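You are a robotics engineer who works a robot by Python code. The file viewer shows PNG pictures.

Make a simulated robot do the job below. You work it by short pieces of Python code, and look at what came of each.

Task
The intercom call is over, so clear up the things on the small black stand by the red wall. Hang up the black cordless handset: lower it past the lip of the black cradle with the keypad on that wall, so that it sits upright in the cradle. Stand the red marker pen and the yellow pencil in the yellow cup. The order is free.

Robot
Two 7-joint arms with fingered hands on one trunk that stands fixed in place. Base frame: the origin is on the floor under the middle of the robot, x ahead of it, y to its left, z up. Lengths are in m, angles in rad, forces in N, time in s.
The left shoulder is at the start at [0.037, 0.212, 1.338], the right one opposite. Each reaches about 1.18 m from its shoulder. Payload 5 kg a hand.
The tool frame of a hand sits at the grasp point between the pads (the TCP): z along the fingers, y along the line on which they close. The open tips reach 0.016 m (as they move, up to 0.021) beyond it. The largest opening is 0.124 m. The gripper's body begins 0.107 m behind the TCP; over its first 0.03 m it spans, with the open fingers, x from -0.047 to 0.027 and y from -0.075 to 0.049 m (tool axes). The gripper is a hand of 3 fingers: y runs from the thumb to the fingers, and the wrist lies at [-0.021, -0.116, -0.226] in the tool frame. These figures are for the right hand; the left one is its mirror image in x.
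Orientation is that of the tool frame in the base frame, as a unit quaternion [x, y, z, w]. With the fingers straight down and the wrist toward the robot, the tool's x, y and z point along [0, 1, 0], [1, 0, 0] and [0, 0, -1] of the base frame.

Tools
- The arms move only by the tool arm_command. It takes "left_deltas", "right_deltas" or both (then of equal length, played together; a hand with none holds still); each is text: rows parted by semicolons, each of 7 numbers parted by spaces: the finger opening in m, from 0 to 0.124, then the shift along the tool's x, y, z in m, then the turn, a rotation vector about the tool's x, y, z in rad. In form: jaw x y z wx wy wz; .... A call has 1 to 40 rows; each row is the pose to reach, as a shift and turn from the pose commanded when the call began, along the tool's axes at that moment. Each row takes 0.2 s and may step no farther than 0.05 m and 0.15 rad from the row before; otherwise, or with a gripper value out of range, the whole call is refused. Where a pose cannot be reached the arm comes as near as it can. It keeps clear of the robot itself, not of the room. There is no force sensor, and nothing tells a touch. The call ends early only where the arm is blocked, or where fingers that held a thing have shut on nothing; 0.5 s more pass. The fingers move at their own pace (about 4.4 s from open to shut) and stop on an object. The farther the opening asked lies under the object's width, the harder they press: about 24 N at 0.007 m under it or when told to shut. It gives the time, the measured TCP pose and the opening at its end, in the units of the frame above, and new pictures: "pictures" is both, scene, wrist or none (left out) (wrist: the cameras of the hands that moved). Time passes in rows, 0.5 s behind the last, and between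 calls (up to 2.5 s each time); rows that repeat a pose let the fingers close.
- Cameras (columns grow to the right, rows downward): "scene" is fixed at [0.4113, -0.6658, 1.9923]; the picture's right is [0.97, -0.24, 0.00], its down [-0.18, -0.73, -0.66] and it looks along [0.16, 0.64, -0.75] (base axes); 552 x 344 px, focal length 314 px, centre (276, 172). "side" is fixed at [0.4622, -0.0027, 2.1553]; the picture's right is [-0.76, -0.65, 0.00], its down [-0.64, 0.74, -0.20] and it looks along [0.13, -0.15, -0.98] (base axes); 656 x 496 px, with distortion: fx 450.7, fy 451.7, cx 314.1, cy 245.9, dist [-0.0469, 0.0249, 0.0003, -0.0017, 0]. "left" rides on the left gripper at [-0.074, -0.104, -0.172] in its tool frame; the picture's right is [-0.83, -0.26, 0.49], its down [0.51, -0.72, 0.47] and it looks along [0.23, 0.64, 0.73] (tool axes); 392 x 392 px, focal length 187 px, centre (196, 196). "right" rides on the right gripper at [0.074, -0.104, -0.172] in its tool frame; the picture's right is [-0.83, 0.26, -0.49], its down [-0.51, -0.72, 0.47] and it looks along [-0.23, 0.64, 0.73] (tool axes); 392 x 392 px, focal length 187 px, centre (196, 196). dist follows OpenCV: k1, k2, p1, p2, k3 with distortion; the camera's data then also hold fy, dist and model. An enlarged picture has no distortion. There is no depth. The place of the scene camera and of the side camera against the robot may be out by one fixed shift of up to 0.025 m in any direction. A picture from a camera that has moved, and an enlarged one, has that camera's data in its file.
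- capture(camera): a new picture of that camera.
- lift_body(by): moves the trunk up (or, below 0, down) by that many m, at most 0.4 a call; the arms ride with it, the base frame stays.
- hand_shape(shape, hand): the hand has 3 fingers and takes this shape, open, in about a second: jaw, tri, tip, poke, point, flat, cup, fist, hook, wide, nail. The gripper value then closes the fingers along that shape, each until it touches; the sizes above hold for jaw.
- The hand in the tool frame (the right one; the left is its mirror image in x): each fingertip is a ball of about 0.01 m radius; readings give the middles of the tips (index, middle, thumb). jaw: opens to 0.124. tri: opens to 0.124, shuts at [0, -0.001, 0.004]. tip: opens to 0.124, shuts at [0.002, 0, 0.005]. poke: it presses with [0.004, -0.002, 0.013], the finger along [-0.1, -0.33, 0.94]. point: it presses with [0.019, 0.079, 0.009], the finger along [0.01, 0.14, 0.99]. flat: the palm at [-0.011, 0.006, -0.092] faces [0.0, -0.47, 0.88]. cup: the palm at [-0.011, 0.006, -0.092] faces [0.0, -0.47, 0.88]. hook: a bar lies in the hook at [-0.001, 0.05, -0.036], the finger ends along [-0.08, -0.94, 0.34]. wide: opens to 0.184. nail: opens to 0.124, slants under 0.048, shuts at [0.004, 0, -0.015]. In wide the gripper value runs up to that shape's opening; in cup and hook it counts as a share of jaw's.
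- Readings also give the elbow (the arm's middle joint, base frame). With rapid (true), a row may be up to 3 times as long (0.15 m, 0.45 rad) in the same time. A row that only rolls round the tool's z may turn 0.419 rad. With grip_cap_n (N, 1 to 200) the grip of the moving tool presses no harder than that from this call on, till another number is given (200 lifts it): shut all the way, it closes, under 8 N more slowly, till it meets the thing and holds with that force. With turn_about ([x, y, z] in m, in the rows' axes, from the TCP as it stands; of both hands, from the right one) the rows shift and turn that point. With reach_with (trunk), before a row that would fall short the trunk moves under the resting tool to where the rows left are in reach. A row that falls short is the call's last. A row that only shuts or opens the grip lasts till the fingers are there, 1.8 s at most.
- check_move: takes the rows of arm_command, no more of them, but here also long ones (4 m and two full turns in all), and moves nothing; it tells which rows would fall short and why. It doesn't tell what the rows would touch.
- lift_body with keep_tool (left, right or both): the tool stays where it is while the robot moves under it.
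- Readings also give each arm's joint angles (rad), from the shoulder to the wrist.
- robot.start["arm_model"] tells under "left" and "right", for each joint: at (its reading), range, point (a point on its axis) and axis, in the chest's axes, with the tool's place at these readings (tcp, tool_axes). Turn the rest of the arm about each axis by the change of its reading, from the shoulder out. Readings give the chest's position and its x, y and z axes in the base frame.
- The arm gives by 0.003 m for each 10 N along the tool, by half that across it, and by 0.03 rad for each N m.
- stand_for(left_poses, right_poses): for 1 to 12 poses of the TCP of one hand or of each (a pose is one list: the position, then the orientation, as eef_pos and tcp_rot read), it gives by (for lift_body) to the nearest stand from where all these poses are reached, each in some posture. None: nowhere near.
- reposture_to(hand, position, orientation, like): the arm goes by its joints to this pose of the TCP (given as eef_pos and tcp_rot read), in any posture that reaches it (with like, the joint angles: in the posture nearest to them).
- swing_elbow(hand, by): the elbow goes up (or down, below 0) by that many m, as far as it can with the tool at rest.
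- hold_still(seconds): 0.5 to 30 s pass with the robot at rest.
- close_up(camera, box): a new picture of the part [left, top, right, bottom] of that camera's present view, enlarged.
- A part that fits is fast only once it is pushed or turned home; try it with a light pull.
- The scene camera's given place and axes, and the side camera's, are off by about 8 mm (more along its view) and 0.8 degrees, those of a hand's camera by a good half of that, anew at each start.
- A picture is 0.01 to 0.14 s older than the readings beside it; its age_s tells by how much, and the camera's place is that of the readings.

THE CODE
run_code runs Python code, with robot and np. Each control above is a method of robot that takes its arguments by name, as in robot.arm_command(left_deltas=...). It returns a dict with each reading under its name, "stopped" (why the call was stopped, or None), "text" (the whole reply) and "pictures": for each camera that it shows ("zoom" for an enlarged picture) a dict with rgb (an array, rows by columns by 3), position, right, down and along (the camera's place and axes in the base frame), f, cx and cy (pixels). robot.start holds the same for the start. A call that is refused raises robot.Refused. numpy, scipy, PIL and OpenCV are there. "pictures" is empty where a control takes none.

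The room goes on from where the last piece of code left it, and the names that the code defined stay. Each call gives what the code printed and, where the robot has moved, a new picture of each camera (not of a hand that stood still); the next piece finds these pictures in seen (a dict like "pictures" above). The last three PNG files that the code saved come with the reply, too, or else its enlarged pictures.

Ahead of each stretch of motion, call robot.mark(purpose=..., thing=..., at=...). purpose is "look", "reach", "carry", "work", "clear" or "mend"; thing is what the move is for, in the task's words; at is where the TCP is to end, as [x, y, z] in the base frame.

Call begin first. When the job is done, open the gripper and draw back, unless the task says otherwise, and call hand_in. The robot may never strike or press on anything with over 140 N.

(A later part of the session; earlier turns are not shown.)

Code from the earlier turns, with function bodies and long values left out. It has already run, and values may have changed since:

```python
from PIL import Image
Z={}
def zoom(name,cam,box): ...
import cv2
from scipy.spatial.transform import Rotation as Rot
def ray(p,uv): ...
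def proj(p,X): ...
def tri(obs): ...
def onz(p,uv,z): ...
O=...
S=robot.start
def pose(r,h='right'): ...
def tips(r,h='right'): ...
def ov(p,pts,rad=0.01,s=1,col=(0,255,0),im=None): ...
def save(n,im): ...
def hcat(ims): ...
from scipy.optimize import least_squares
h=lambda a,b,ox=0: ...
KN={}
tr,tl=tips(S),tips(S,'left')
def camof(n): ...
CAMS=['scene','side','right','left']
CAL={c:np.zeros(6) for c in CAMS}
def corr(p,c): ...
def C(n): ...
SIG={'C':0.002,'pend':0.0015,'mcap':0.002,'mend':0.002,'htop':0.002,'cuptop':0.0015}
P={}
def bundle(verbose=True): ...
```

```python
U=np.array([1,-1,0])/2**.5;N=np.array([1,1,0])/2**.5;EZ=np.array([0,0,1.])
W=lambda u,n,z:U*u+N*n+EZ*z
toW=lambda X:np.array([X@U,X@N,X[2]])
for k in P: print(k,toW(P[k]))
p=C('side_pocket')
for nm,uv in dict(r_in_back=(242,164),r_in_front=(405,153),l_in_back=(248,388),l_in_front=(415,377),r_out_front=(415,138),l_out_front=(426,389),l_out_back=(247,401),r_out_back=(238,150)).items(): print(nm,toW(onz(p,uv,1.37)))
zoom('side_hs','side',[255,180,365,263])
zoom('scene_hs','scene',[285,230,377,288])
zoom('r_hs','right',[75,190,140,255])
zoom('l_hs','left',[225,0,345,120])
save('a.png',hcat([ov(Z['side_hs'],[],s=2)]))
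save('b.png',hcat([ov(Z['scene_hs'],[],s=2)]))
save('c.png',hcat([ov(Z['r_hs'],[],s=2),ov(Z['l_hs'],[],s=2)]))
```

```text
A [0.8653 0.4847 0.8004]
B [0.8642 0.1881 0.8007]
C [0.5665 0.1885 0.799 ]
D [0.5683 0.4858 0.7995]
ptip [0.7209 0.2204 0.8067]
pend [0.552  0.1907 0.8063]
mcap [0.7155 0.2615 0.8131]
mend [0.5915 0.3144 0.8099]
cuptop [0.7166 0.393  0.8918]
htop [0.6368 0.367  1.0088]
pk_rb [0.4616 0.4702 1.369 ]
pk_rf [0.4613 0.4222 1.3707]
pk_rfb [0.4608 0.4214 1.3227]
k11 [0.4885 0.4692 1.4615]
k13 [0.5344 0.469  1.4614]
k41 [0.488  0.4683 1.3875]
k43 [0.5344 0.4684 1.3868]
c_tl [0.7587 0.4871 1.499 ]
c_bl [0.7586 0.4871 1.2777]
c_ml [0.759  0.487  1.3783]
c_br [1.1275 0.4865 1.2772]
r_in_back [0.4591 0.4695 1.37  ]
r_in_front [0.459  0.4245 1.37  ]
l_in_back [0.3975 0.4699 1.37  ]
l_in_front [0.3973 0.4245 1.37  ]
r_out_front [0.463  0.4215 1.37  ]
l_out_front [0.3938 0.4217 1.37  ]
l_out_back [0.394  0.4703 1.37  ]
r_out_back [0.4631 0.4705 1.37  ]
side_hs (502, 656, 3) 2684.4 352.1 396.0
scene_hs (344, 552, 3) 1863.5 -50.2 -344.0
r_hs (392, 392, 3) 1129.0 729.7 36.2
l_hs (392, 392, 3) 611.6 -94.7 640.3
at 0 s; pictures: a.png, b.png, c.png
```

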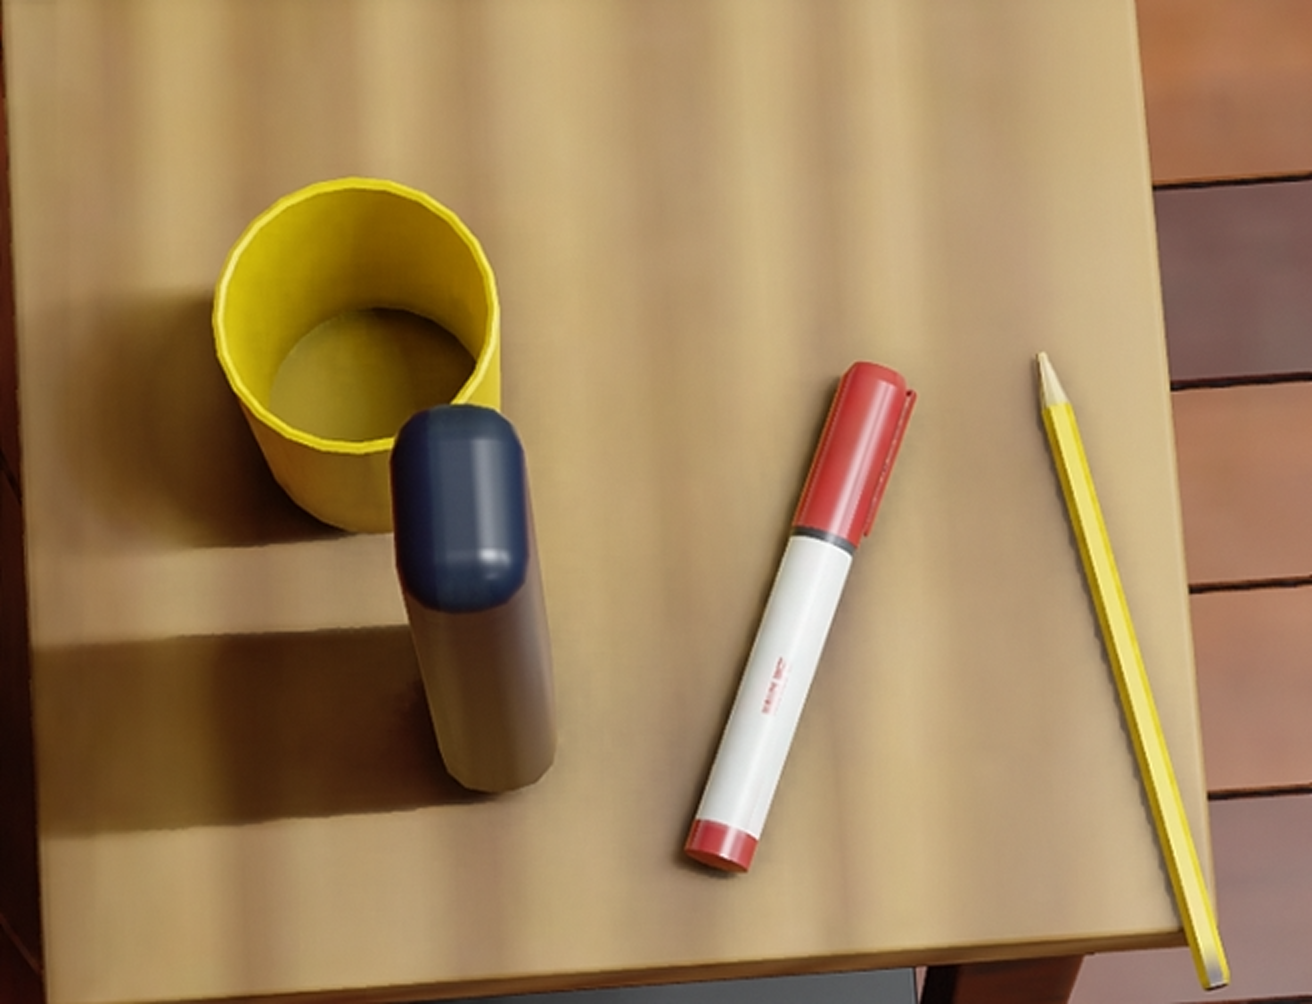

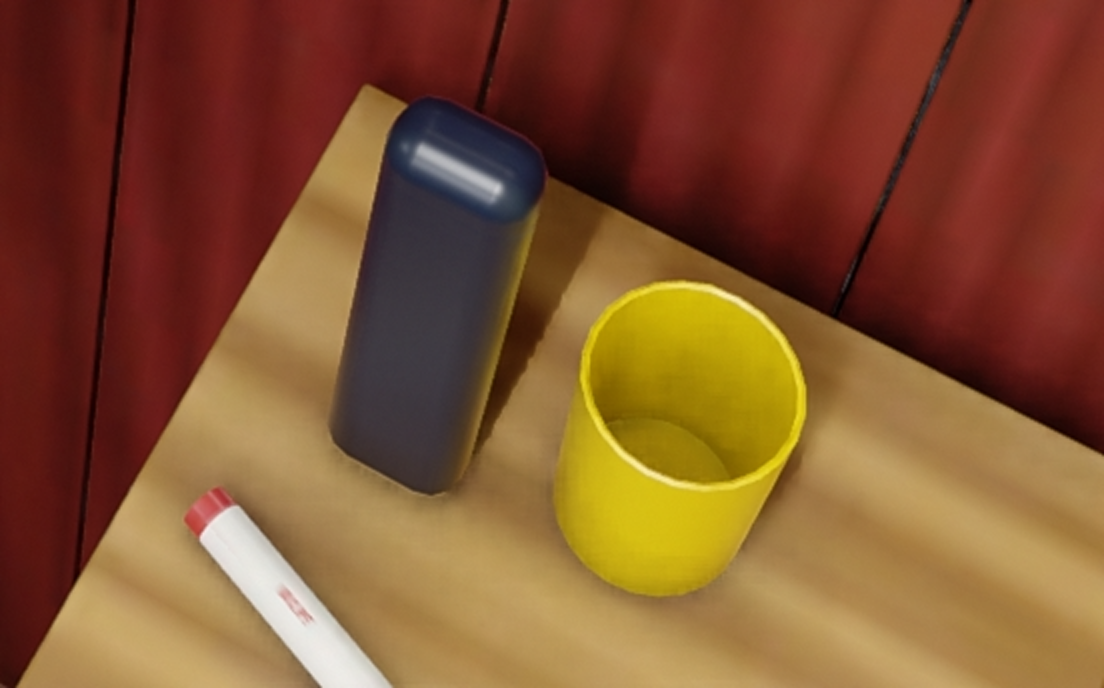

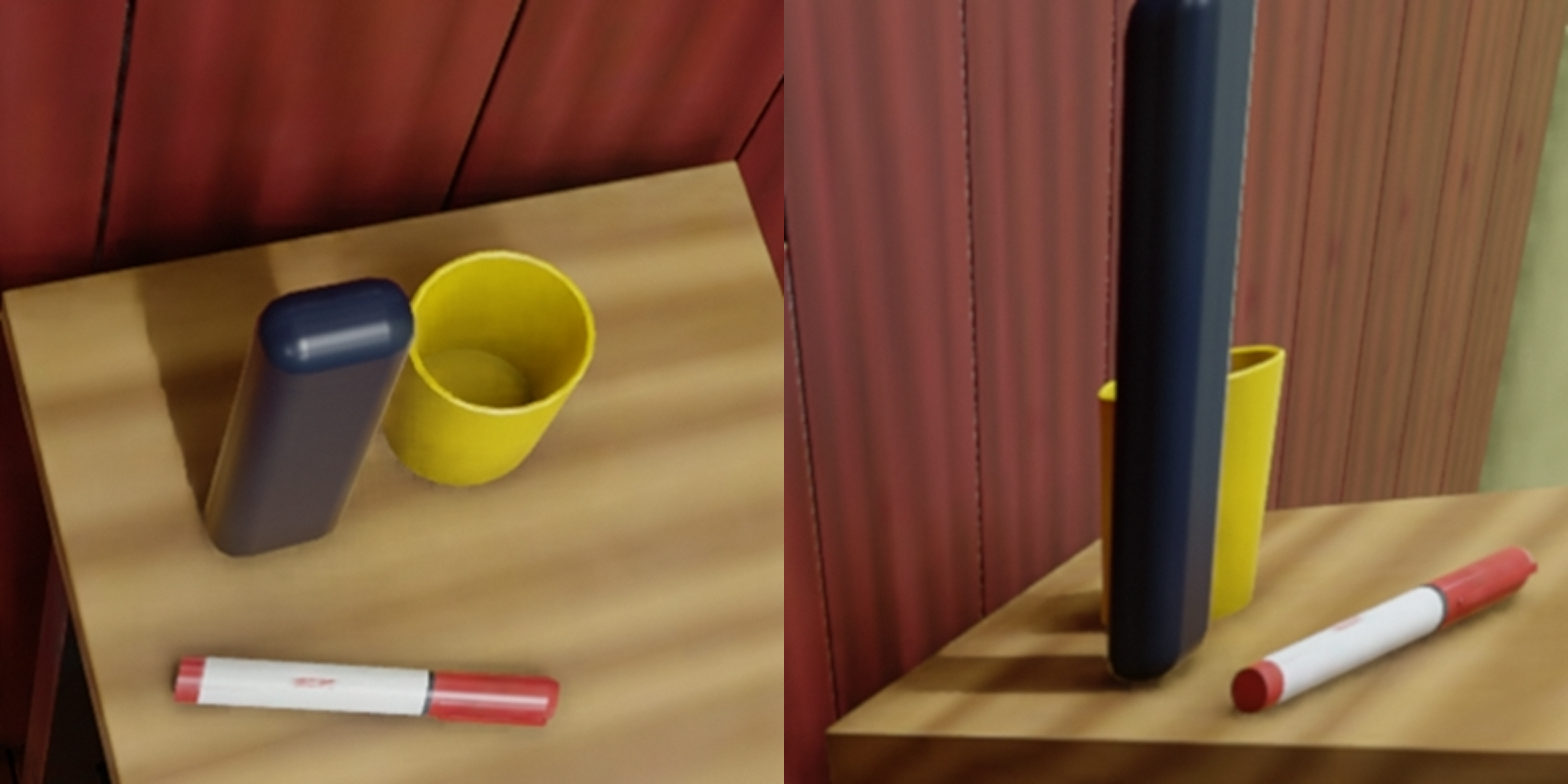

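```python
rng=np.random.default_rng(0);SPH=rng.normal(size=(400,3));SPH/=np.linalg.norm(SPH,axis=1)[:,None]
RW=np.array([U,N,EZ]).T
def rbox(c,dims,r,R=RW):
    hd=np.array(dims)/2-r
    return np.vstack([c+(np.array([a,b,d])*hd+SPH*r)@R.T for a in(-1,1) for b in(-1,1) for d in(-1,1)])
def cyl(a,b,r):
    d=(b-a)/np.linalg.norm(b-a);e=np.cross(d,[0.3,0.5,0.8]);e/=np.linalg.norm(e);f=np.cross(d,e)
    t=np.linspace(0,2*np.pi,40);c=r*(np.outer(np.cos(t),e)+np.outer(np.sin(t),f))
    return np.vstack([a+c,b+c])
def hull(p,shapes,s=2,col=(0,255,0),im=None):
    if im is None: im=ov(p,[],s=s)
    for pts in shapes:
        uv=np.array([proj(p,X) for X in pts])*s
        hh=cv2.convexHull((uv*16).astype(np.int32));cv2.polylines(im,[hh],True,col,1,cv2.LINE_AA,4)
    return im
p=C('side_hs')
m0,m1=onz(p,h(717,857),0.8095),onz(p,h(879,368),0.8095)
p0,p1=onz(p,h(1216,986),0.804),onz(p,h(1041,353),0.804)
print(toW(m0),toW(m1),np.linalg.norm(m1-m0),toW(p0),toW(p1),np.linalg.norm(p1-p0))
HD=(0.048,0.029,0.21)
shapes=[rbox(W(0.6365,0.367,0.905),HD,0.011),cyl(W(.7166,.393,.891),W(.7166,.393,.892),0.0345),cyl(W(.7166,.393,.80),W(.7166,.393,.801),0.031),cyl(m0,m1,0.009),cyl(p0,p1,0.004)]
save('a.png',hull(C('side_hs'),shapes))
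save('b.png',hull(C('scene_hs'),shapes))
save('c.png',hcat([hull(C('r_hs'),shapes),hull(C('l_hs'),shapes)]))
```

```text
[0.593  0.3141 0.8095] [0.7181 0.2633 0.8095] 0.13502856138386693 [0.552  0.1907 0.804 ] [0.7208 0.2209 0.804 ] 0.1714288907628811
at 0 s; pictures: a.png, b.png, c.png
```

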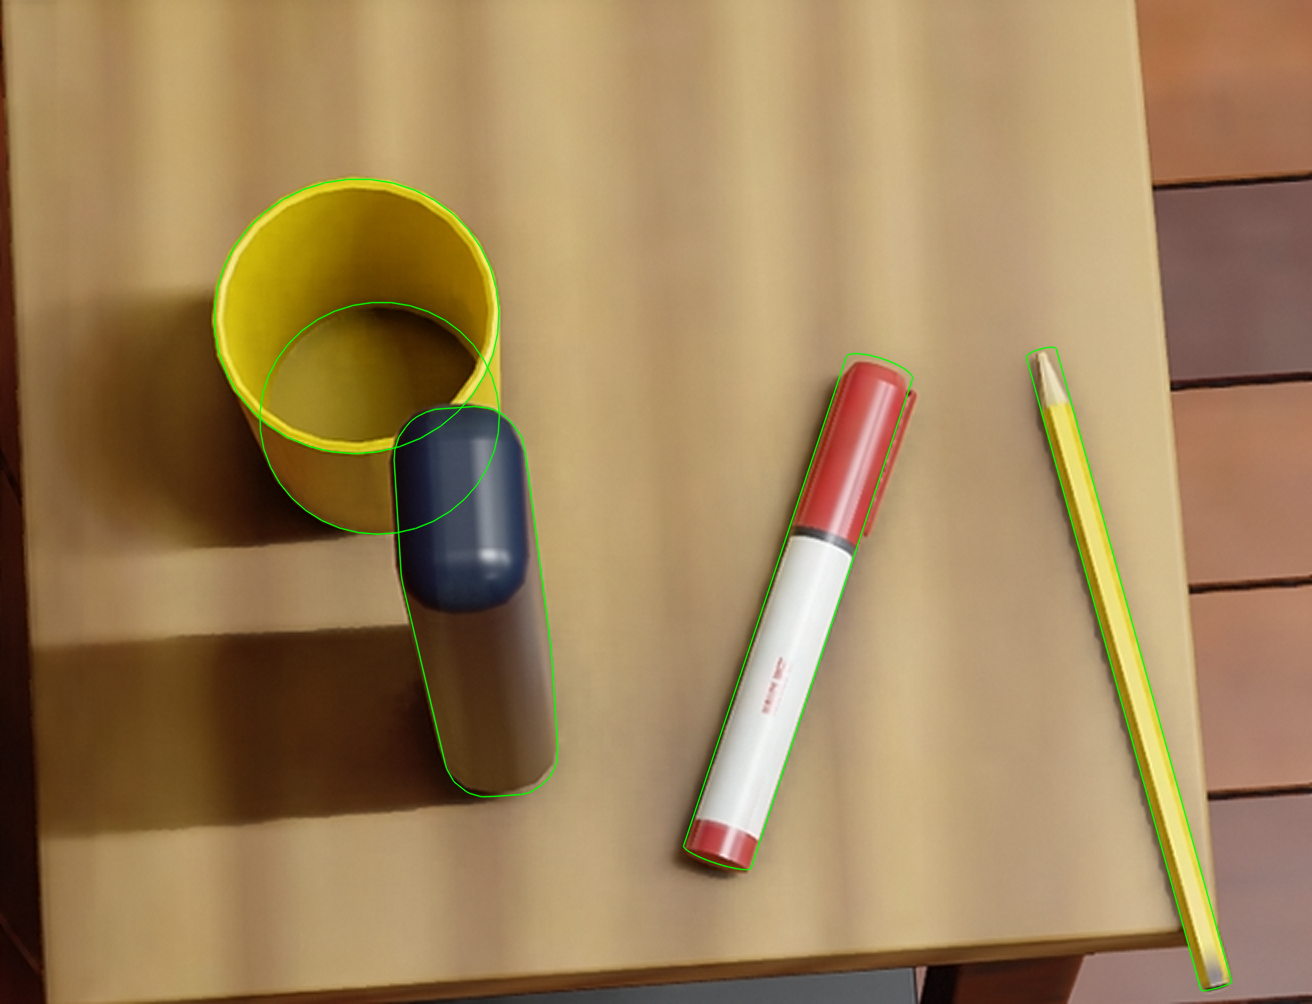

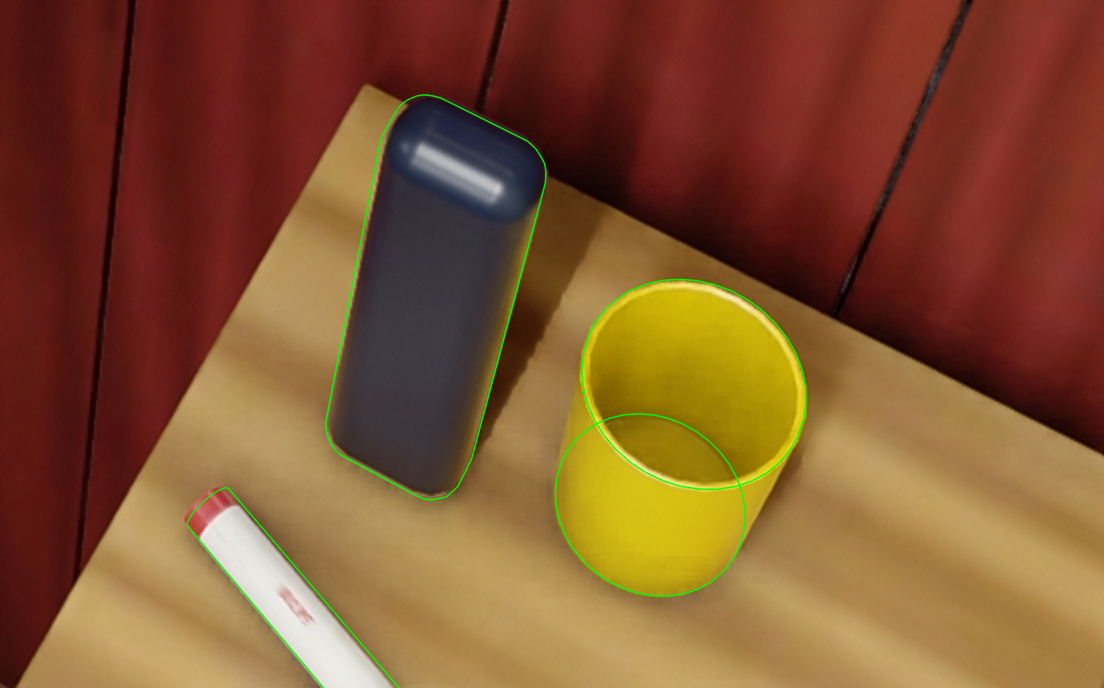

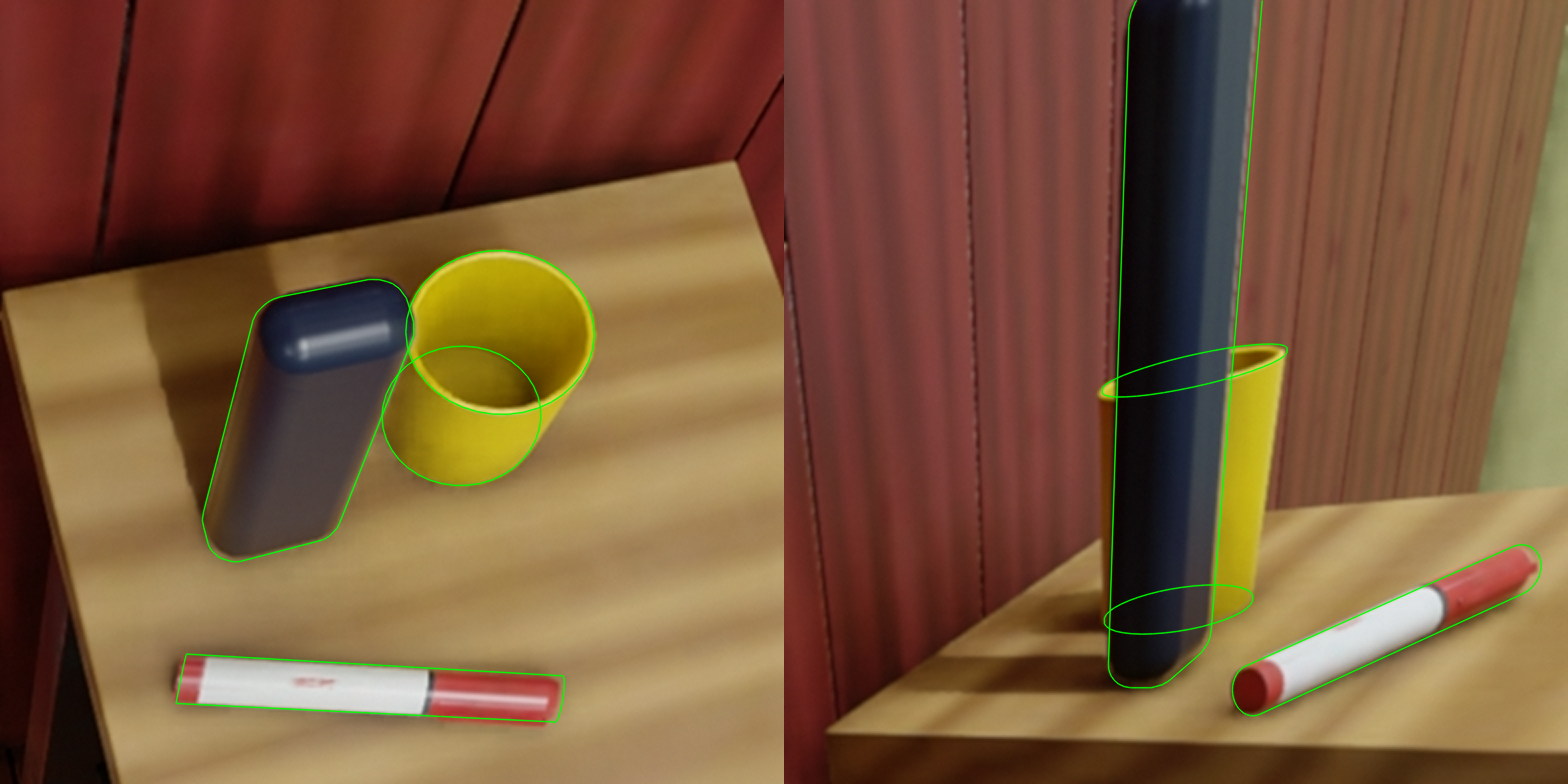

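```python
from scipy.spatial.transform import Slerp
from scipy.special import comb
CMD={'p':np.array(S['right_eef_pos']),'R':Rot.from_quat(S['right_tcp_rot']),'j':0.124}
last=S
def RM(x,z):
    x=np.array(x,float);z=np.array(z,float);z/=np.linalg.norm(z);x-=z*(x@z);x/=np.linalg.norm(x)
    return Rot.from_matrix(np.array([x,np.cross(z,x),z]).T)
def rows(poses,c=None):
    c=c or CMD;out=[]
    for p,R,j in poses:
        d=c['R'].inv().apply(p-c['p']);w=(c['R'].inv()*R).as_rotvec()
        out.append(' '.join('%.5f'%v for v in [j,*d,*w]))
    return '; '.join(out)
def ss(t): t=np.clip(t,0,1);return t*t*(3-2*t)
def curve(ctrl,R1=None,j=None,v=0.042,w=0.125,rspan=(0,1),start=None,ease=(1,1),nmin=2):
    p0,R0,j0=start or (CMD['p'],CMD['R'],CMD['j'])
    R1=R0 if R1 is None else R1;j=j0 if j is None else j
    cp=np.array([p0]+list(ctrl));n=len(cp)-1;t=np.linspace(0,1,600)
    B=np.array([comb(n,i)*t**i*(1-t)**(n-i) for i in range(n+1)]).T@cp
    L=np.r_[0,np.cumsum(np.linalg.norm(np.diff(B,axis=0),axis=1))];s=L/L[-1] if L[-1]>1e-9 else t
    a=np.clip((s-rspan[0])/(rspan[1]-rspan[0]),0,1);a=0.5*a+0.5*ss(a);ang=(R0.inv()*R1).magnitude()
    cost=np.r_[0,np.cumsum(np.maximum(np.diff(L)/v,np.diff(a)*ang/w)+1e-9)]
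    k=nmin
    while True:
        i=np.arange(k);sp=np.ones(k)
        if ease[0]: sp=np.minimum(sp,(i+1)/3)
        if ease[1]: sp=np.minimum(sp,(k-i)/3.5)
        if sp.sum()>=cost[-1]: break
        k+=1
    cs=np.cumsum(sp)/sp.sum()*cost[-1];sl=Slerp([0,1],Rot.concatenate([R0,R1]))
    return [(np.array([np.interp(c,cost,B[:,d]) for d in range(3)]),sl(float(np.clip(np.interp(c,cost,a),0,1))),j) for c in cs]
def report(r):
    p,R=pose(r);print('t',r['t'],'stopped',r['stopped'],'W',toW(p),'err',toW(p-CMD['p']),'rot err',(CMD['R'].inv()*R).as_rotvec(),'gap',r['right_finger_gap'])
    print(' q',r['right_joint angles'],'elbow',r['right_elbow'],'tips',r['right_fingertips'],'chest',r['chest position'])
def go(poses,**kw):
    global last
    r=robot.arm_command(right_deltas=rows(poses),**kw)
    CMD['p'],CMD['R'],CMD['j']=poses[-1];last=r;report(r)
    if r['stopped']: print(r['text'])
    return r
def chk(poses): print(robot.check_move(right_deltas=rows(poses))['text'])
RH=RM(EZ,N)
pre=W(0.637,0.305,0.965)
path=curve([W(0.62,0.13,1.25),W(0.637,0.17,0.98),pre],RH,0.085,rspan=(0,0.85))
print(len(path))
chk(path+[(W(0.637,0.365,0.965),RH,0.08),(W(0.637,0.35,1.1),RH,0.05),(W(0.43,0.36,1.56),RH,0.05),(W(0.428,0.443,1.56),RH,0.05),(W(0.428,0.443,1.49),RH,0.05),(W(0.428,0.35,1.49),RH,0.05),
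 (W(0.62,0.3,0.9),RM(m0-m1,-EZ),0.05),(W(0.62,0.3,0.815),RM(m0-m1,-EZ),0.05),(W(0.717,0.393,1.02),RH,0.05),(W(0.717,0.393,0.93),RH,0.05),(W(0.62,0.2,0.815),RM(p0-p1,-EZ),0.05),(W(0.717,0.393,1.02),RH,0.05)])
```

```text
21
right hand would fall short: row 24, 25, 26, 27, 28, 32, 33 (row 24: joint 2, 5 at its end (1 is at the shoulder); short by 0.309 m and 0.017 rad; another posture of the arm reaches the last pose; with reach_with the robot looks for a place from which the rows are in reach)
right fingertips at the last pose, as now bent (base frame): [[0.839, -0.277, 1.03], [0.84, -0.277, 1.005], [0.736, -0.178, 1.021]]
at 0 s; pictures: scene, side
```

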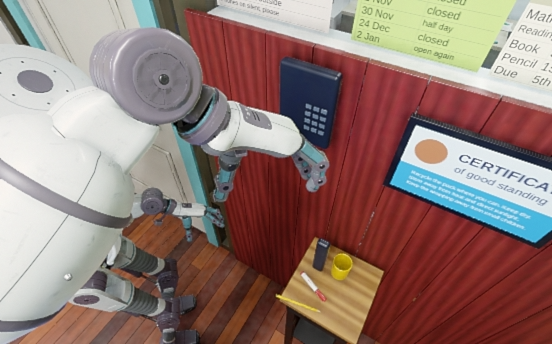

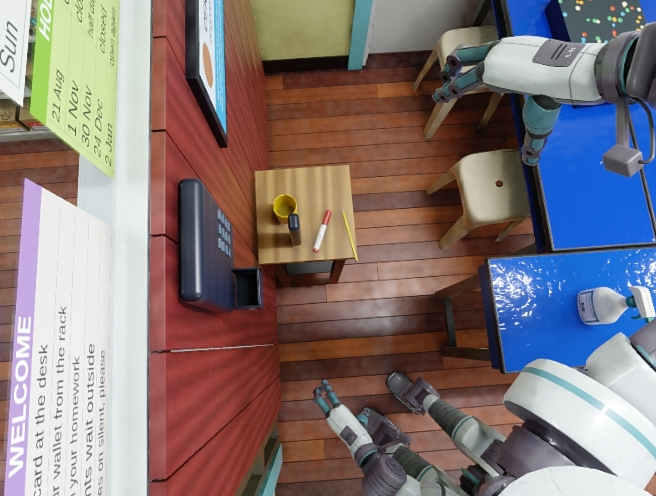

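```python
AM=S['arm_model']['right'];AT=np.array(AM['at']);RNG=np.array(AM['range']);PT=np.array(AM['point']);AX=np.array(AM['axis']);AX/=np.linalg.norm(AX,axis=1)[:,None]
CH=[np.array(S['chest position']),np.array(S['chest axes']).T]
T0=Rot.from_matrix(np.array(AM['tool_axes']).T).as_matrix()
def fk(q,full=False):
    R=CH[1].copy();t=CH[0].copy();ps=[];ax=[]
    for i in range(7):
        ps.append(R@PT[i]+t);ax.append(R@AX[i])
        Ri=cv2.Rodrigues(AX[i]*(q[i]-AT[i]))[0];t=t+R@(PT[i]-Ri@PT[i]);R=R@Ri
    p=R@np.array(AM['tcp'])+t
    return (p,R@T0,np.array(ps),np.array(ax)) if full else (p,R@T0)
def ik(q,p,R,it=60):
    q=np.array(q,float);Rm=R.as_matrix()
    for _ in range(it):
        pp,RR,ps,ax=fk(q,True);e=np.r_[p-pp,0.3*Rot.from_matrix(Rm@RR.T).as_rotvec()]
        if np.linalg.norm(e)<1e-4: break
        J=np.vstack([np.cross(ax,pp-ps).T,0.3*ax.T]);dq=J.T@np.linalg.solve(J@J.T+1e-4*np.eye(6),e)
        q=np.clip(q+dq*min(1,0.3/np.abs(dq).max()),RNG[:,0],RNG[:,1])
    return q,np.linalg.norm(e)
q0=np.array(S['right_joint angles']);print(fk(q0,True))
q=q0
for p,R,j in path:
    q,e=ik(q,p,R);print(q.round(2),round(e,4),fk(q,True)[2][3])
def sols(p,R,n=60):
    out=[]
    for _ in range(n):
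        q,e=ik(rng.uniform(RNG[:,0],RNG[:,1]),p,R)
        if e<1e-3: out.append(q)
    return sorted(out,key=lambda q:(np.sign(q[5]),fk(q,True)[2][3][2]))
for nm,p,R in [('hs',W(0.637,0.365,0.965),RH),('cr',W(0.428,0.443,1.55),RH),('mk',W(0.63,0.3,0.815),RM(m0-m1,-EZ))]:
    print(nm)
    for q in sols(p,R,40): print('  ',q.round(2),fk(q,True)[2][3].round(2))
```

```text
(array([ 0.4829, -0.3594,  1.5999]), array([[-0.0007,  1.    , -0.0004],
       [ 1.    ,  0.0008, -0.0019],
       [-0.0019, -0.0004, -1.    ]]), array([[ 0.0379, -0.1276,  1.3376],
       [ 0.0379, -0.2113,  1.3376],
       [ 0.0311, -0.3315,  1.4159],
       [ 0.042 , -0.5995,  1.6194],
       [ 0.15  , -0.5468,  1.7021],
       [ 0.3673, -0.3804,  1.8255],
       [ 0.4004, -0.3805,  1.7816]]), array([[ 0.0004, -1.    ,  0.    ],
       [-0.9963, -0.0004, -0.0864],
       [-0.0469, -0.8369,  0.5454],
       [-0.6718,  0.4305,  0.6028],
       [ 0.7239,  0.5542,  0.4109],
       [-0.4448,  0.8302, -0.3361],
       [ 0.6015, -0.0011, -0.7989]]))
[ 0.37  2.12  0.65  1.88 -1.11  1.45 -2.52] 0.0 [ 0.0407 -0.6067  1.6094]
[ 0.38  2.07  0.63  1.94 -1.15  1.41 -2.46] 0.0 [ 0.0403 -0.6204  1.5882]
[ 0.41  1.98  0.58  2.03 -1.22  1.35 -2.36] 0.0 [ 0.0405 -0.6416  1.5498]
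[ 0.44  1.87  0.53  2.12 -1.31  1.3  -2.25] 0.0 [ 0.0431 -0.6625  1.5006]
[ 0.48  1.73  0.48  2.2  -1.42  1.28 -2.14] 0.0001 [ 0.0508 -0.6807  1.4359]
[ 0.51  1.55  0.44  2.27 -1.55  1.31 -2.04] 0.0 [ 0.0679 -0.6899  1.3523]
[ 0.51  1.34  0.46  2.33 -1.69  1.38 -1.98] 0.0 [ 0.0901 -0.6811  1.2558]
[ 0.44  1.16  0.51  2.39 -1.81  1.4  -1.95] 0.0001 [ 0.0969 -0.6578  1.1723]
[ 0.36  1.01  0.55  2.43 -1.91  1.37 -1.94] 0.0 [ 0.0881 -0.6269  1.1033]
[ 0.28  0.87  0.57  2.45 -2.01  1.31 -1.94] 0.0 [ 0.0701 -0.589   1.0437]
[ 0.21  0.73  0.56  2.46 -2.09  1.22 -1.95] 0.0 [ 0.0468 -0.5444  0.9925]
[ 0.15  0.59  0.54  2.46 -2.17  1.12 -1.98] 0.0 [ 0.0212 -0.4937  0.9502]
[ 0.1   0.46  0.51  2.44 -2.22  1.   -2.01] 0.0 [-0.0042 -0.4392  0.9176]
[ 0.06  0.34  0.47  2.39 -2.25  0.87 -2.06] 0.0001 [-0.0268 -0.385   0.8952]
[ 0.03  0.24  0.42  2.33 -2.25  0.74 -2.12] 0.0001 [-0.0431 -0.3396  0.8825]
[ 0.01  0.17  0.37  2.26 -2.22  0.61 -2.19] 0.0001 [-0.0522 -0.3068  0.8762]
[ 0.01  0.13  0.31  2.18 -2.18  0.5  -2.25] 0.0001 [-0.0536 -0.2865  0.8727]
[ 0.03  0.13  0.25  2.1  -2.17  0.43 -2.3 ] 0.0 [-0.0441 -0.2808  0.8701]
[ 0.06  0.11  0.21  2.04 -2.18  0.39 -2.34] 0.0 [-0.0283 -0.2705  0.8662]
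[ 0.09  0.09  0.18  2.01 -2.21  0.38 -2.35] 0.0 [-0.0142 -0.2585  0.8631]
[ 0.11  0.07  0.17  1.99 -2.23  0.38 -2.35] 0.0 [-0.0063 -0.2509  0.8616]
hs
   [ 0.19  0.12  0.03  1.92  0.58 -0.3   1.13] [ 0.03 -0.27  0.86]
   [ 0.31 -0.37  0.45  1.92  0.97 -0.71  0.31] [ 0.09 -0.05  0.89]
   [ 0.33 -0.4   0.49  1.92  0.97 -0.74  0.28] [ 0.09 -0.04  0.89]
   [ 0.27  0.59 -0.37  1.92 -0.78 -0.37  2.88] [ 0.07 -0.47  0.93]
   [ 0.27  0.59 -0.38  1.92 -0.78 -0.37  2.88] [ 0.07 -0.47  0.93]
   [ 0.28  0.6  -0.38  1.92 -0.79 -0.38  2.9 ] [ 0.07 -0.47  0.93]
   [ 0.3   0.65 -0.44  1.92 -0.85 -0.42  3.  ] [ 0.08 -0.49  0.95]
   [ 0.3   0.65 -0.44  1.92 -0.85 -0.42  3.  ] [ 0.08 -0.49  0.95]
   [ 0.53  0.87 -0.82  1.92 -0.97 -0.66 -2.93] [ 0.14 -0.56  1.03]
   [ 0.64  0.93 -0.96  1.92 -0.97 -0.74 -2.85] [ 0.17 -0.58  1.05]
   [ 1.18  1.01 -1.66  1.92 -0.93 -1.02 -2.59] [ 0.26 -0.6   1.16]
   [ 1.65  0.89 -2.29  1.92 -0.82 -1.26 -2.36] [ 0.35 -0.57  1.25]
   [ 0.19  0.23 -0.05  1.92 -2.86  0.25 -1.62] [ 0.03 -0.32  0.87]
   [ 0.19  0.23 -0.05  1.92 -2.86  0.25 -1.62] [ 0.03 -0.32  0.87]
   [ 0.25  0.53 -0.31  1.92  2.46  0.33 -0.42] [ 0.06 -0.44  0.92]
   [ 0.36  0.72 -0.54  1.92  2.23  0.49 -0.01] [ 0.1  -0.51  0.97]
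   [ 0.36  0.73 -0.55  1.92  2.22  0.5   0.01] [ 0.1  -0.52  0.97]
   [ 0.4   0.77 -0.62  1.92  2.2   0.54  0.07] [ 0.11 -0.53  0.99]
   [ 1.3   1.   -1.82  1.92  2.23  1.07  0.6 ] [ 0.28 -0.59  1.18]
cr
   [ 1.16 -0.4  -0.21  2.37 -0.31 -1.72  1.44] [ 0.4  -0.02  1.09]
   [ 1.16 -0.4  -0.21  2.37 -0.31 -1.72  1.44] [ 0.4  -0.02  1.09]
   [ 1.23 -0.17 -0.32  2.37 -0.18 -1.78  1.7 ] [ 0.44 -0.12  1.09]
   [ 1.37  0.15 -0.49  2.37  0.02 -1.81  2.08] [ 0.47 -0.27  1.15]
   [ 1.44  0.28 -0.58  2.37  0.11 -1.8   2.24] [ 0.48 -0.32  1.18]
   [ 1.46  0.3  -0.6   2.37  0.13 -1.8   2.27] [ 0.48 -0.33  1.19]
   [-1.01  2.42  1.82  2.37  0.46 -1.57  3.  ] [ 0.4  -0.5   1.45]
   [-1.01  2.42  1.82  2.37  0.46 -1.57  3.  ] [ 0.4  -0.5   1.45]
   [-1.01  2.42  1.82  2.37  0.46 -1.57  3.  ] [ 0.4  -0.5   1.45]
   [ 2.53  0.74 -1.74  2.37  0.54 -1.41 -3.  ] [ 0.34 -0.51  1.57]
   [ 2.53  0.74 -1.74  2.37  0.54 -1.41 -3.  ] [ 0.34 -0.51  1.57]
   [ 2.9   0.62 -2.14  2.37  0.57 -1.24 -2.71] [ 0.26 -0.47  1.68]
   [-0.16  2.57  0.92  2.37  0.57 -1.19 -2.63] [ 0.23 -0.45  1.71]
   [-0.16  2.57  0.91  2.37  0.57 -1.19 -2.63] [ 0.23 -0.45  1.71]
   [-0.16  2.57  0.91  2.37  0.57 -1.19 -2.63] [ 0.23 -0.45  1.71]
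   [-0.16  2.57  0.91  2.37  0.57 -1.19 -2.63] [ 0.23 -0.45  1.71]
   [ 1.66  0.51 -0.82  2.37 -2.86  1.74 -0.57] [ 0.46 -0.42  1.28]
   [ 2.33  0.75 -1.53  2.37 -2.63  1.49  0.  ] [ 0.37 -0.51  1.51]
   [-0.16  2.57  0.92  2.37 -2.57  1.19  0.51] [ 0.23 -0.45  1.71]
   [-0.16  2.57  0.92  2.37 -2.57  1.19  0.51] [ 0.23 -0.45  1.71]
   [-0.16  2.57  0.92  2.37 -2.57  1.19  0.51] [ 0.23 -0.45  1.71]
   [-0.16  2.57  0.92  2.37 -2.57  1.19  0.51] [ 0.23 -0.45  1.71]
mk
   [ 0.46 -0.04  0.22  1.87  0.29 -1.5  -0.57] [ 0.16 -0.2   0.87]
   [ 0.43  0.2   0.02  1.87  0.43 -1.41 -0.33] [ 0.15 -0.31  0.88]
   [ 0.52 -0.23  0.39  1.87  0.15 -1.55 -0.78] [ 0.18 -0.12  0.89]
   [ 0.58 -0.35  0.52  1.87  0.06 -1.56 -0.92] [ 0.2  -0.07  0.91]
   [ 0.62 -0.4   0.58  1.87  0.01 -1.57 -0.99] [ 0.22 -0.04  0.93]
   [ 0.53  0.66 -0.41  1.87  0.64 -1.15  0.13] [ 0.17 -0.49  0.97]
   [ 0.62  0.78 -0.59  1.87  0.68 -1.05  0.26] [ 0.19 -0.53  1.02]
   [ 0.65  0.81 -0.63  1.87  0.69 -1.03  0.29] [ 0.19 -0.54  1.03]
   [ 0.84  0.94 -0.92  1.87  0.72 -0.91  0.46] [ 0.22 -0.58  1.09]
   [ 1.12  1.01 -1.3   1.87  0.72 -0.78  0.65] [ 0.26 -0.6   1.16]
   [ 1.47  1.02 -1.75  1.87  0.68 -0.66  0.88] [ 0.3  -0.6   1.23]
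   [ 2.04  0.78 -2.57  1.87  0.29 -0.42  1.69] [ 0.39 -0.53  1.38]
   [ 2.04  0.78 -2.57  1.87  0.29 -0.42  1.69] [ 0.39 -0.53  1.38]
   [ 0.88  0.95 -0.98  1.87 -2.42  0.89 -2.65] [ 0.23 -0.58  1.1 ]
   [ 1.61  1.   -1.93  1.87 -2.49  0.6  -2.15] [ 0.31 -0.6   1.26]
   [ 1.78  0.95 -2.16  1.87 -2.56  0.54 -1.98] [ 0.34 -0.58  1.3 ]
   [ 1.85  0.92 -2.26  1.87 -2.61  0.51 -1.88] [ 0.35 -0.58  1.32]
   [ 1.9   0.9  -2.33  1.87 -2.65  0.49 -1.81] [ 0.36 -0.57  1.33]
   [-1.15  2.31  0.67  1.87 -2.76  0.45 -1.61] [ 0.38 -0.55  1.36]
   [-1.15  2.31  0.67  1.87 -2.76  0.45 -1.61] [ 0.38 -0.55  1.36]
   [ 2.    0.82 -2.5   1.87 -2.78  0.44 -1.57] [ 0.38 -0.54  1.36]
   [ 2.04 -0.4   2.57  1.87  2.44  0.99  0.77] [ 0.48 -0.04  1.4 ]
at 0 s; pictures: none, as the robot has not moved
```

```python
tgt=W(0.637,0.22,1.0)
for seed in ([0.19,0.25,-0.05,2.1,0.2,-0.4,1.5],[0.1,0.45,-0.1,2.1,-0.3,-0.4,2.0]):
    q1,e=ik(seed,tgt,RH);print(q1,e)
    for t in np.linspace(0,1,11):
        p,R,ps,ax=fk(q0+(q1-q0)*t,True)
        a=CMD['p'];d=(tgt-a)/np.linalg.norm(tgt-a)
        print(round(t,1),toW(p),'dev',round(np.linalg.norm(np.cross(p-a,d)),3),'elbow',ps[3],'wrist',ps[6])
```

```text
[-0.0641  0.4469  0.1082  2.125   0.4215 -0.2042  1.6155] 1.7950508975784871e-06
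0.0 [0.5956 0.0874 1.5999] dev 0.002 elbow [ 0.042  -0.5995  1.6194] wrist [ 0.4004 -0.3805  1.7816]
0.1 [0.598  0.1283 1.5559] dev 0.031 elbow [ 0.0583 -0.6421  1.5478] wrist [ 0.4345 -0.4352  1.7089]
0.2 [0.6107 0.1578 1.5355] dev 0.057 elbow [ 0.0685 -0.6717  1.4691] wrist [ 0.4611 -0.4775  1.6292]
0.3 [0.6445 0.1719 1.5183] dev 0.079 elbow [ 0.0717 -0.6874  1.3861] wrist [ 0.4803 -0.5079  1.5449]
0.4 [0.6944 0.173  1.4826] dev 0.108 elbow [ 0.0676 -0.6888  1.3016] wrist [ 0.4922 -0.5267  1.4575]
0.5 [0.7429 0.168  1.4169] dev 0.141 elbow [ 0.0564 -0.6757  1.2187] wrist [ 0.4968 -0.5338  1.3682]
0.6 [0.7709 0.165  1.3258] dev 0.158 elbow [ 0.0387 -0.6486  1.1403] wrist [ 0.4942 -0.5282  1.2787]
0.7 [0.7685 0.169  1.2258] dev 0.147 elbow [ 0.0155 -0.6082  1.0691] wrist [ 0.4844 -0.5089  1.1913]
0.8 [0.7383 0.1808 1.134 ] dev 0.111 elbow [-0.0118 -0.5558  1.0075] wrist [ 0.4679 -0.475   1.1093]
0.9 [0.6913 0.1984 1.0592] dev 0.059 elbow [-0.0416 -0.493   0.9575] wrist [ 0.4455 -0.4265  1.0369]
1.0 [0.637 0.22  1.   ] dev 0.0 elbow [-0.0719 -0.4216  0.9207] wrist [ 0.4191 -0.3649  0.9786]
[-0.0731  0.5492  0.0465  2.125  -0.0847 -0.1849  2.1844] 2.9569714923119824e-07
0.0 [0.5956 0.0874 1.5999] dev 0.002 elbow [ 0.042  -0.5995  1.6194] wrist [ 0.4004 -0.3805  1.7816]
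0.1 [0.6105 0.1294 1.5538] dev 0.034 elbow [ 0.0585 -0.64    1.552 ] wrist [ 0.4376 -0.4349  1.7086]
0.2 [0.6342 0.1616 1.5237] dev 0.066 elbow [ 0.0689 -0.669   1.4781] wrist [ 0.467  -0.4769  1.6274]
0.3 [0.6723 0.1794 1.4919] dev 0.097 elbow [ 0.0727 -0.6857  1.3999] wrist [ 0.4881 -0.5062  1.5407]
0.4 [0.7172 0.1846 1.4416] dev 0.127 elbow [ 0.0695 -0.6897  1.3202] wrist [ 0.5007 -0.523   1.451 ]
0.5 [0.7528 0.1834 1.3669] dev 0.148 elbow [ 0.0593 -0.6808  1.2413] wrist [ 0.5049 -0.5274  1.3605]
0.6 [0.7644 0.1831 1.2762] dev 0.149 elbow [ 0.0426 -0.6592  1.1659] wrist [ 0.5011 -0.5194  1.2714]
0.7 [0.7486 0.188  1.1863] dev 0.125 elbow [ 0.0202 -0.6256  1.0963] wrist [ 0.4897 -0.4988  1.186 ]
0.8 [0.7139 0.198  1.1107] dev 0.085 elbow [-0.0066 -0.5807  1.0348] wrist [ 0.4714 -0.4658  1.1068]
0.9 [0.6741 0.2096 1.0517] dev 0.041 elbow [-0.0365 -0.5259  0.9832] wrist [ 0.4473 -0.4208  1.0366]
1.0 [0.637 0.22  1.   ] dev 0.0 elbow [-0.0677 -0.4625  0.9428] wrist [ 0.4191 -0.3649  0.9786]
at 0 s; pictures: none, as the robot has not moved
```

```python
zoom('side_bt','side',[420,225,656,405])
zoom('side_bt2','side',[400,0,656,280])
zoom('r_bt','right',[100,270,392,392])
```

```text
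side_bt (502, 656, 3) 1210.3 -285.7 61.3
side_bt2 (502, 656, 3) 789.2 39.2 440.8
r_bt (392, 392, 3) 251.3 128.9 128.9
at 0 s; pictures: 025_zoom.png, 026_zoom.png, 027_zoom.png
```

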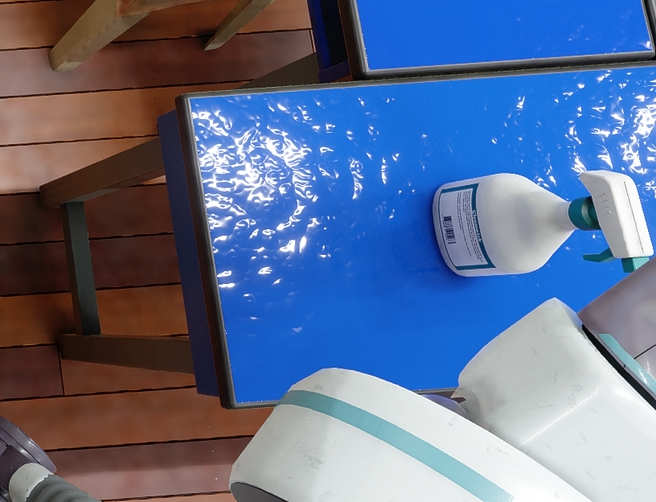

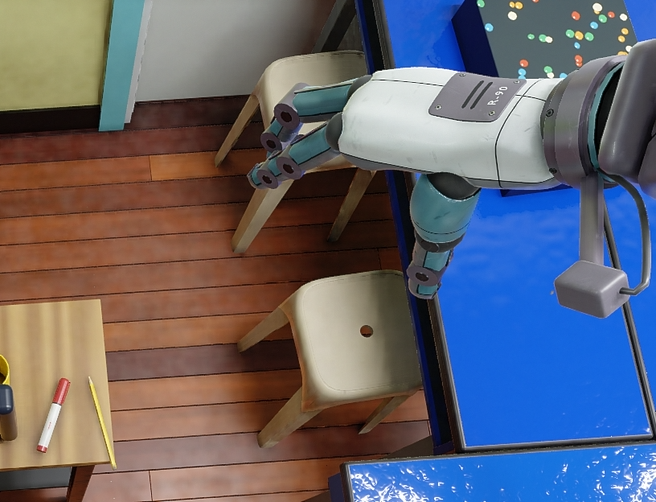

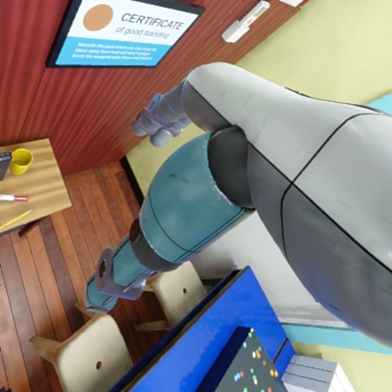

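```python
p=C('side_bt')
print('legs',toW(onz(p,(39,187),0)),toW(onz(p,(61,358),0)))
for z in (0.6,0.65,0.7,0.75,0.8,0.85,0.9):
    print(z,toW(onz(p,(178,94),z)),toW(onz(p,(228,408),z)),onz(p,(178,94),z),onz(p,(228,408),z),'bottle base',onz(p,(470,226),z),'top',onz(p,(630,212),z+0.25))
p=C('side_bt2');print('far table', [toW(onz(p,(440,350),z)) for z in (.7,.75,.8,.85)],[toW(onz(C('r_bt'),(170,345),z)) for z in (.7,.75,.8,.85)])
```

```text
legs [ 0.511  -0.2508  0.    ] [ 0.2163 -0.2518  0.    ]
0.6 [ 0.5679 -0.2815  0.6   ] [ 0.1753 -0.2846  0.6   ] [ 0.2025 -0.6006  0.6   ] [-0.0773 -0.3252  0.6   ] bottle base [-0.1772 -0.7056  0.6   ] top [-0.192  -0.7146  0.85  ]
0.65 [ 0.5603 -0.2616  0.65  ] [ 0.1804 -0.2646  0.65  ] [ 0.2112 -0.5811  0.65  ] [-0.0595 -0.3146  0.65  ] bottle base [-0.1562 -0.6827  0.65  ] top [-0.1663 -0.687   0.9   ]
0.7 [ 0.5526 -0.2417  0.7   ] [ 0.1855 -0.2445  0.7   ] [ 0.2199 -0.5617  0.7   ] [-0.0417 -0.3041  0.7   ] bottle base [-0.1352 -0.6598  0.7   ] top [-0.1406 -0.6593  0.95  ]
0.75 [ 0.545  -0.2217  0.75  ] [ 0.1906 -0.2245  0.75  ] [ 0.2286 -0.5422  0.75  ] [-0.024  -0.2936  0.75  ] bottle base [-0.1142 -0.6369  0.75  ] top [-0.115  -0.6317  1.    ]
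0.8 [ 0.5374 -0.2018  0.8   ] [ 0.1957 -0.2045  0.8   ] [ 0.2373 -0.5227  0.8   ] [-0.0062 -0.283   0.8   ] bottle base [-0.0931 -0.614   0.8   ] top [-0.0893 -0.604   1.05  ]
0.85 [ 0.5298 -0.1819  0.85  ] [ 0.2009 -0.1845  0.85  ] [ 0.246  -0.5032  0.85  ] [ 0.0116 -0.2725  0.85  ] bottle base [-0.0721 -0.5912  0.85  ] top [-0.0637 -0.5763  1.1   ]
0.9 [ 0.5222 -0.162   0.9   ] [ 0.206  -0.1644  0.9   ] [ 0.2547 -0.4837  0.9   ] [ 0.0294 -0.2619  0.9   ] bottle base [-0.0511 -0.5683  0.9   ] top [-0.038  -0.5487  1.15  ]
far table [array([ 0.7551, -0.4613,  0.7   ]), array([ 0.7405, -0.4338,  0.75  ]), array([ 0.7258, -0.4062,  0.8   ]), array([ 0.7112, -0.3787,  0.85  ])] [array([ 1.0965, -0.4595,  0.7   ]), array([ 1.0676, -0.4347,  0.75  ]), array([ 1.0386, -0.41  ,  0.8   ]), array([ 1.0096, -0.3852,  0.85  ])]
at 0 s; pictures: none, as the robot has not moved
```

```python
tgt=W(0.637,0.28,0.99)
q1,e=ik([0.2,0.6,-0.25,2.05,-0.4,-0.35,2.4],tgt,RH);print(q1,e)
for t in np.linspace(0,1,11):
    p,R,ps,ax=fk(q0+(q1-q0)*t,True)
    a=CMD['p'];d=(tgt-a)/np.linalg.norm(tgt-a)
    tp=p+np.array(S['right_fingertips'])@R.T
    print(round(t,1),toW(p),'dev',round(np.linalg.norm(np.cross(p-a,d)),3),'elbow',ps[3],'max n tips',(tp@N).max().round(3))
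```

```text
[ 0.0605  0.5576 -0.1085  2.0623 -0.4068 -0.254   2.4815] 4.572612644776999e-05
0.0 [0.5956 0.0874 1.5999] dev 0.002 elbow [ 0.042  -0.5995  1.6194] max n tips 0.144
0.1 [0.6228 0.1273 1.5569] dev 0.036 elbow [ 0.0559 -0.64    1.5522] max n tips 0.168
0.2 [0.6589 0.1582 1.5251] dev 0.074 elbow [ 0.0657 -0.669   1.4787] max n tips 0.184
0.3 [0.7063 0.1754 1.4873] dev 0.115 elbow [ 0.0709 -0.6857  1.401 ] max n tips 0.197
0.4 [0.7549 0.1813 1.4282] dev 0.153 elbow [ 0.0712 -0.6896  1.3214] max n tips 0.21
0.5 [0.7882 0.1838 1.3448] dev 0.176 elbow [ 0.0665 -0.6806  1.2423] max n tips 0.227
0.6 [0.7929 0.1913 1.248 ] dev 0.174 elbow [ 0.0571 -0.6589  1.166 ] max n tips 0.241
0.7 [0.7681 0.2078 1.1566] dev 0.144 elbow [ 0.0434 -0.625   1.0948] max n tips 0.256
0.8 [0.7247 0.2316 1.0843] dev 0.096 elbow [ 0.0263 -0.5799  1.0308] max n tips 0.267
0.9 [0.6781 0.2573 1.0325] dev 0.045 elbow [ 0.0066 -0.5248  0.9758] max n tips 0.275
1.0 [0.637 0.28  0.99 ] dev 0.0 elbow [-0.0146 -0.4612  0.9315] max n tips 0.285
at 0 s; pictures: none, as the robot has not moved
```

```python
tgt=W(0.637,0.275,0.985)
q1,e=ik([0.06,0.48,-0.04,2.06,-0.1,-0.24,2.1],tgt,RH);print(q1,fk(q1,True)[2][3])
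robot.mark(purpose='reach',thing='black cordless handset',at=W(0.637,0.365,0.965).tolist())
r=robot.reposture_to(hand='right',position=tgt.tolist(),orientation=RH.as_quat().tolist(),like=q1.tolist())
CMD.update(p=tgt,R=RH);last=r;report(r);print(r['text'])
```

```text
[ 0.041   0.4722 -0.0396  2.0573 -0.0926 -0.2153  2.1089] [-0.0267 -0.4277  0.9144]
t 6.1 stopped None W [0.6365 0.2753 0.985 ] err [-0.0005  0.0003  0.    ] rot err [0.     0.0032 0.0002] gap 0.1237
 q [0.297, 1.014, -0.628, 2.051, 2.098, 0.632, 0.323] elbow [0.0735, -0.6067, 1.0645] tips [[0.009, 0.0711, 0.0039], [-0.0162, 0.0723, 0.0048], [0.0001, -0.0712, 0.0024]] chest [0.0183, 0.0004, 1.3435]
t: 6.1
left_eef_pos: [0.3032, 0.0692, 0.8267]
left_tcp_rot: [0.644, 0.74, -0.038, 0.192]
left_finger_gap: 0.1236
left_shape: jaw
left_fingertips: [[-0.0091, 0.0714, 0.0043], [0.0143, 0.0707, 0.0049], [0.0, -0.0721, 0.0026]]
left_joint angles: [-0.618, -0.223, -0.131, 2.51, 0.084, -0.764, 0.023]
left_elbow: [-0.3047, 0.1039, 1.0189]
right_eef_pos: [0.6447, -0.2554, 0.985]
right_tcp_rot: [0.652, 0.27, 0.654, -0.271]
right_finger_gap: 0.1237
right_shape: jaw
right_fingertips: [[0.009, 0.0711, 0.0039], [-0.0162, 0.0723, 0.0048], [0.0001, -0.0712, 0.0024]]
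right_joint angles: [0.297, 1.014, -0.628, 2.051, 2.098, 0.632, 0.323]
right_elbow: [0.0735, -0.6067, 1.0645]
trunk travel left (down, up): [-0.522, 0.041]
chest position: [0.0183, 0.0004, 1.3435]
chest axes: [[0.9623, 0.0, -0.272], [0.0, 1.0, 0.0], [0.272, 0.0, 0.9623]]
at 6 s; pictures: scene, right, side
```

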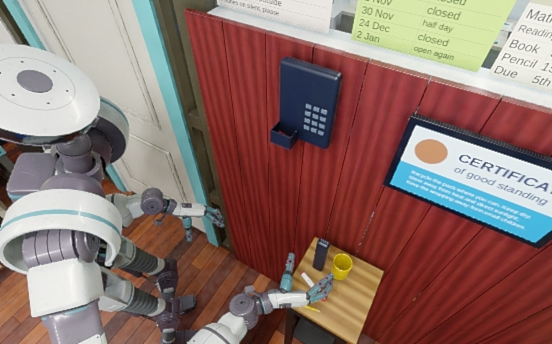

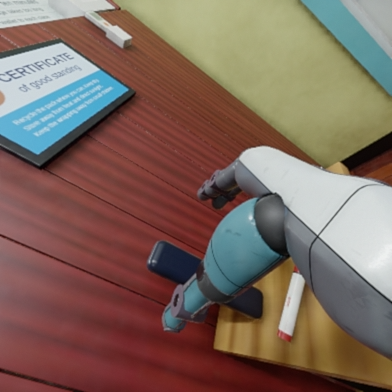

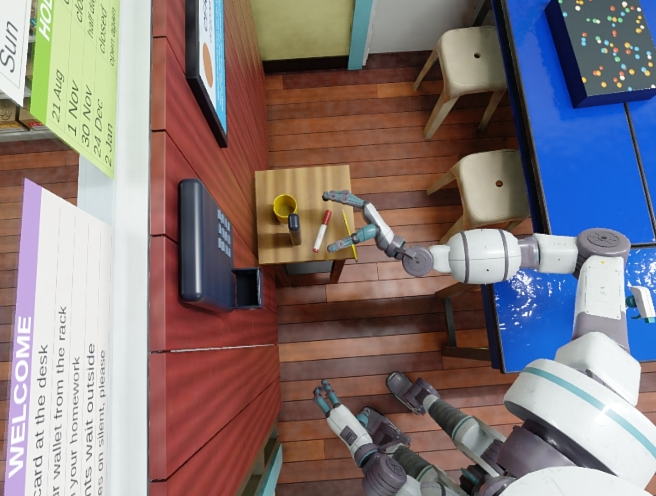

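```python
r1=last
g=W(0.637,0.365,0.965)
a=curve([W(0.637,0.32,0.965),g],j=0.08,v=0.03)
b=curve([W(0.637,0.36,1.15),W(0.55,0.28,1.5),W(0.428,0.33,1.57),W(0.428,0.443,1.56)],start=a[-1])
print(len(a),len(b))
chk(a+b+[(W(0.428,0.443,1.49),RH,0.05),(W(0.428,0.36,1.49),RH,0.05)])
zoom('side_1','side',[265,165,425,285])
zoom('scene_1','scene',[230,230,370,318])
zoom('scene_pocket','scene',[245,105,337,162])
zoom('l_1','left',[225,0,392,140])
Z['r_1']=seen['right']
save('a.png',ov(C('side_1'),tips(r1),s=2));save('b.png',hcat([ov(C('scene_1'),tips(r1),s=2),ov(C('l_1'),tips(r1),s=2)]));save('c.png',ov(C('scene_pocket'),[P[k] for k in('pk_rb','pk_rf','pk_rfb')],rad=0.001,s=2))
```

```text
6 20
right hand would fall short: row 16, 17, 18, 19, 20, 21, 22, 23, 24, 25, 26, 27, 28 (row 16: joint 3, 4, 5 at its end (1 is at the shoulder); short by 0.021 m and 0.0 rad; the last pose is in reach with the trunk moved by -0.15 m; with reach_with the robot looks for a place from which the rows are in reach)
right fingertips at the last pose, as now bent (base frame): [[0.61, -0.095, 1.499], [0.612, -0.095, 1.474], [0.508, 0.004, 1.49]]
side_1 (502, 656, 3) 1840.5 200.5 336.3
scene_1 (344, 552, 3) 1228.2 182.2 -226.7
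scene_pocket (344, 552, 3) 1885.2 186.0 403.0
l_1 (392, 392, 3) 439.5 -68.1 460.1
at 6 s; pictures: scene, side, a.png, b.png, c.png
```

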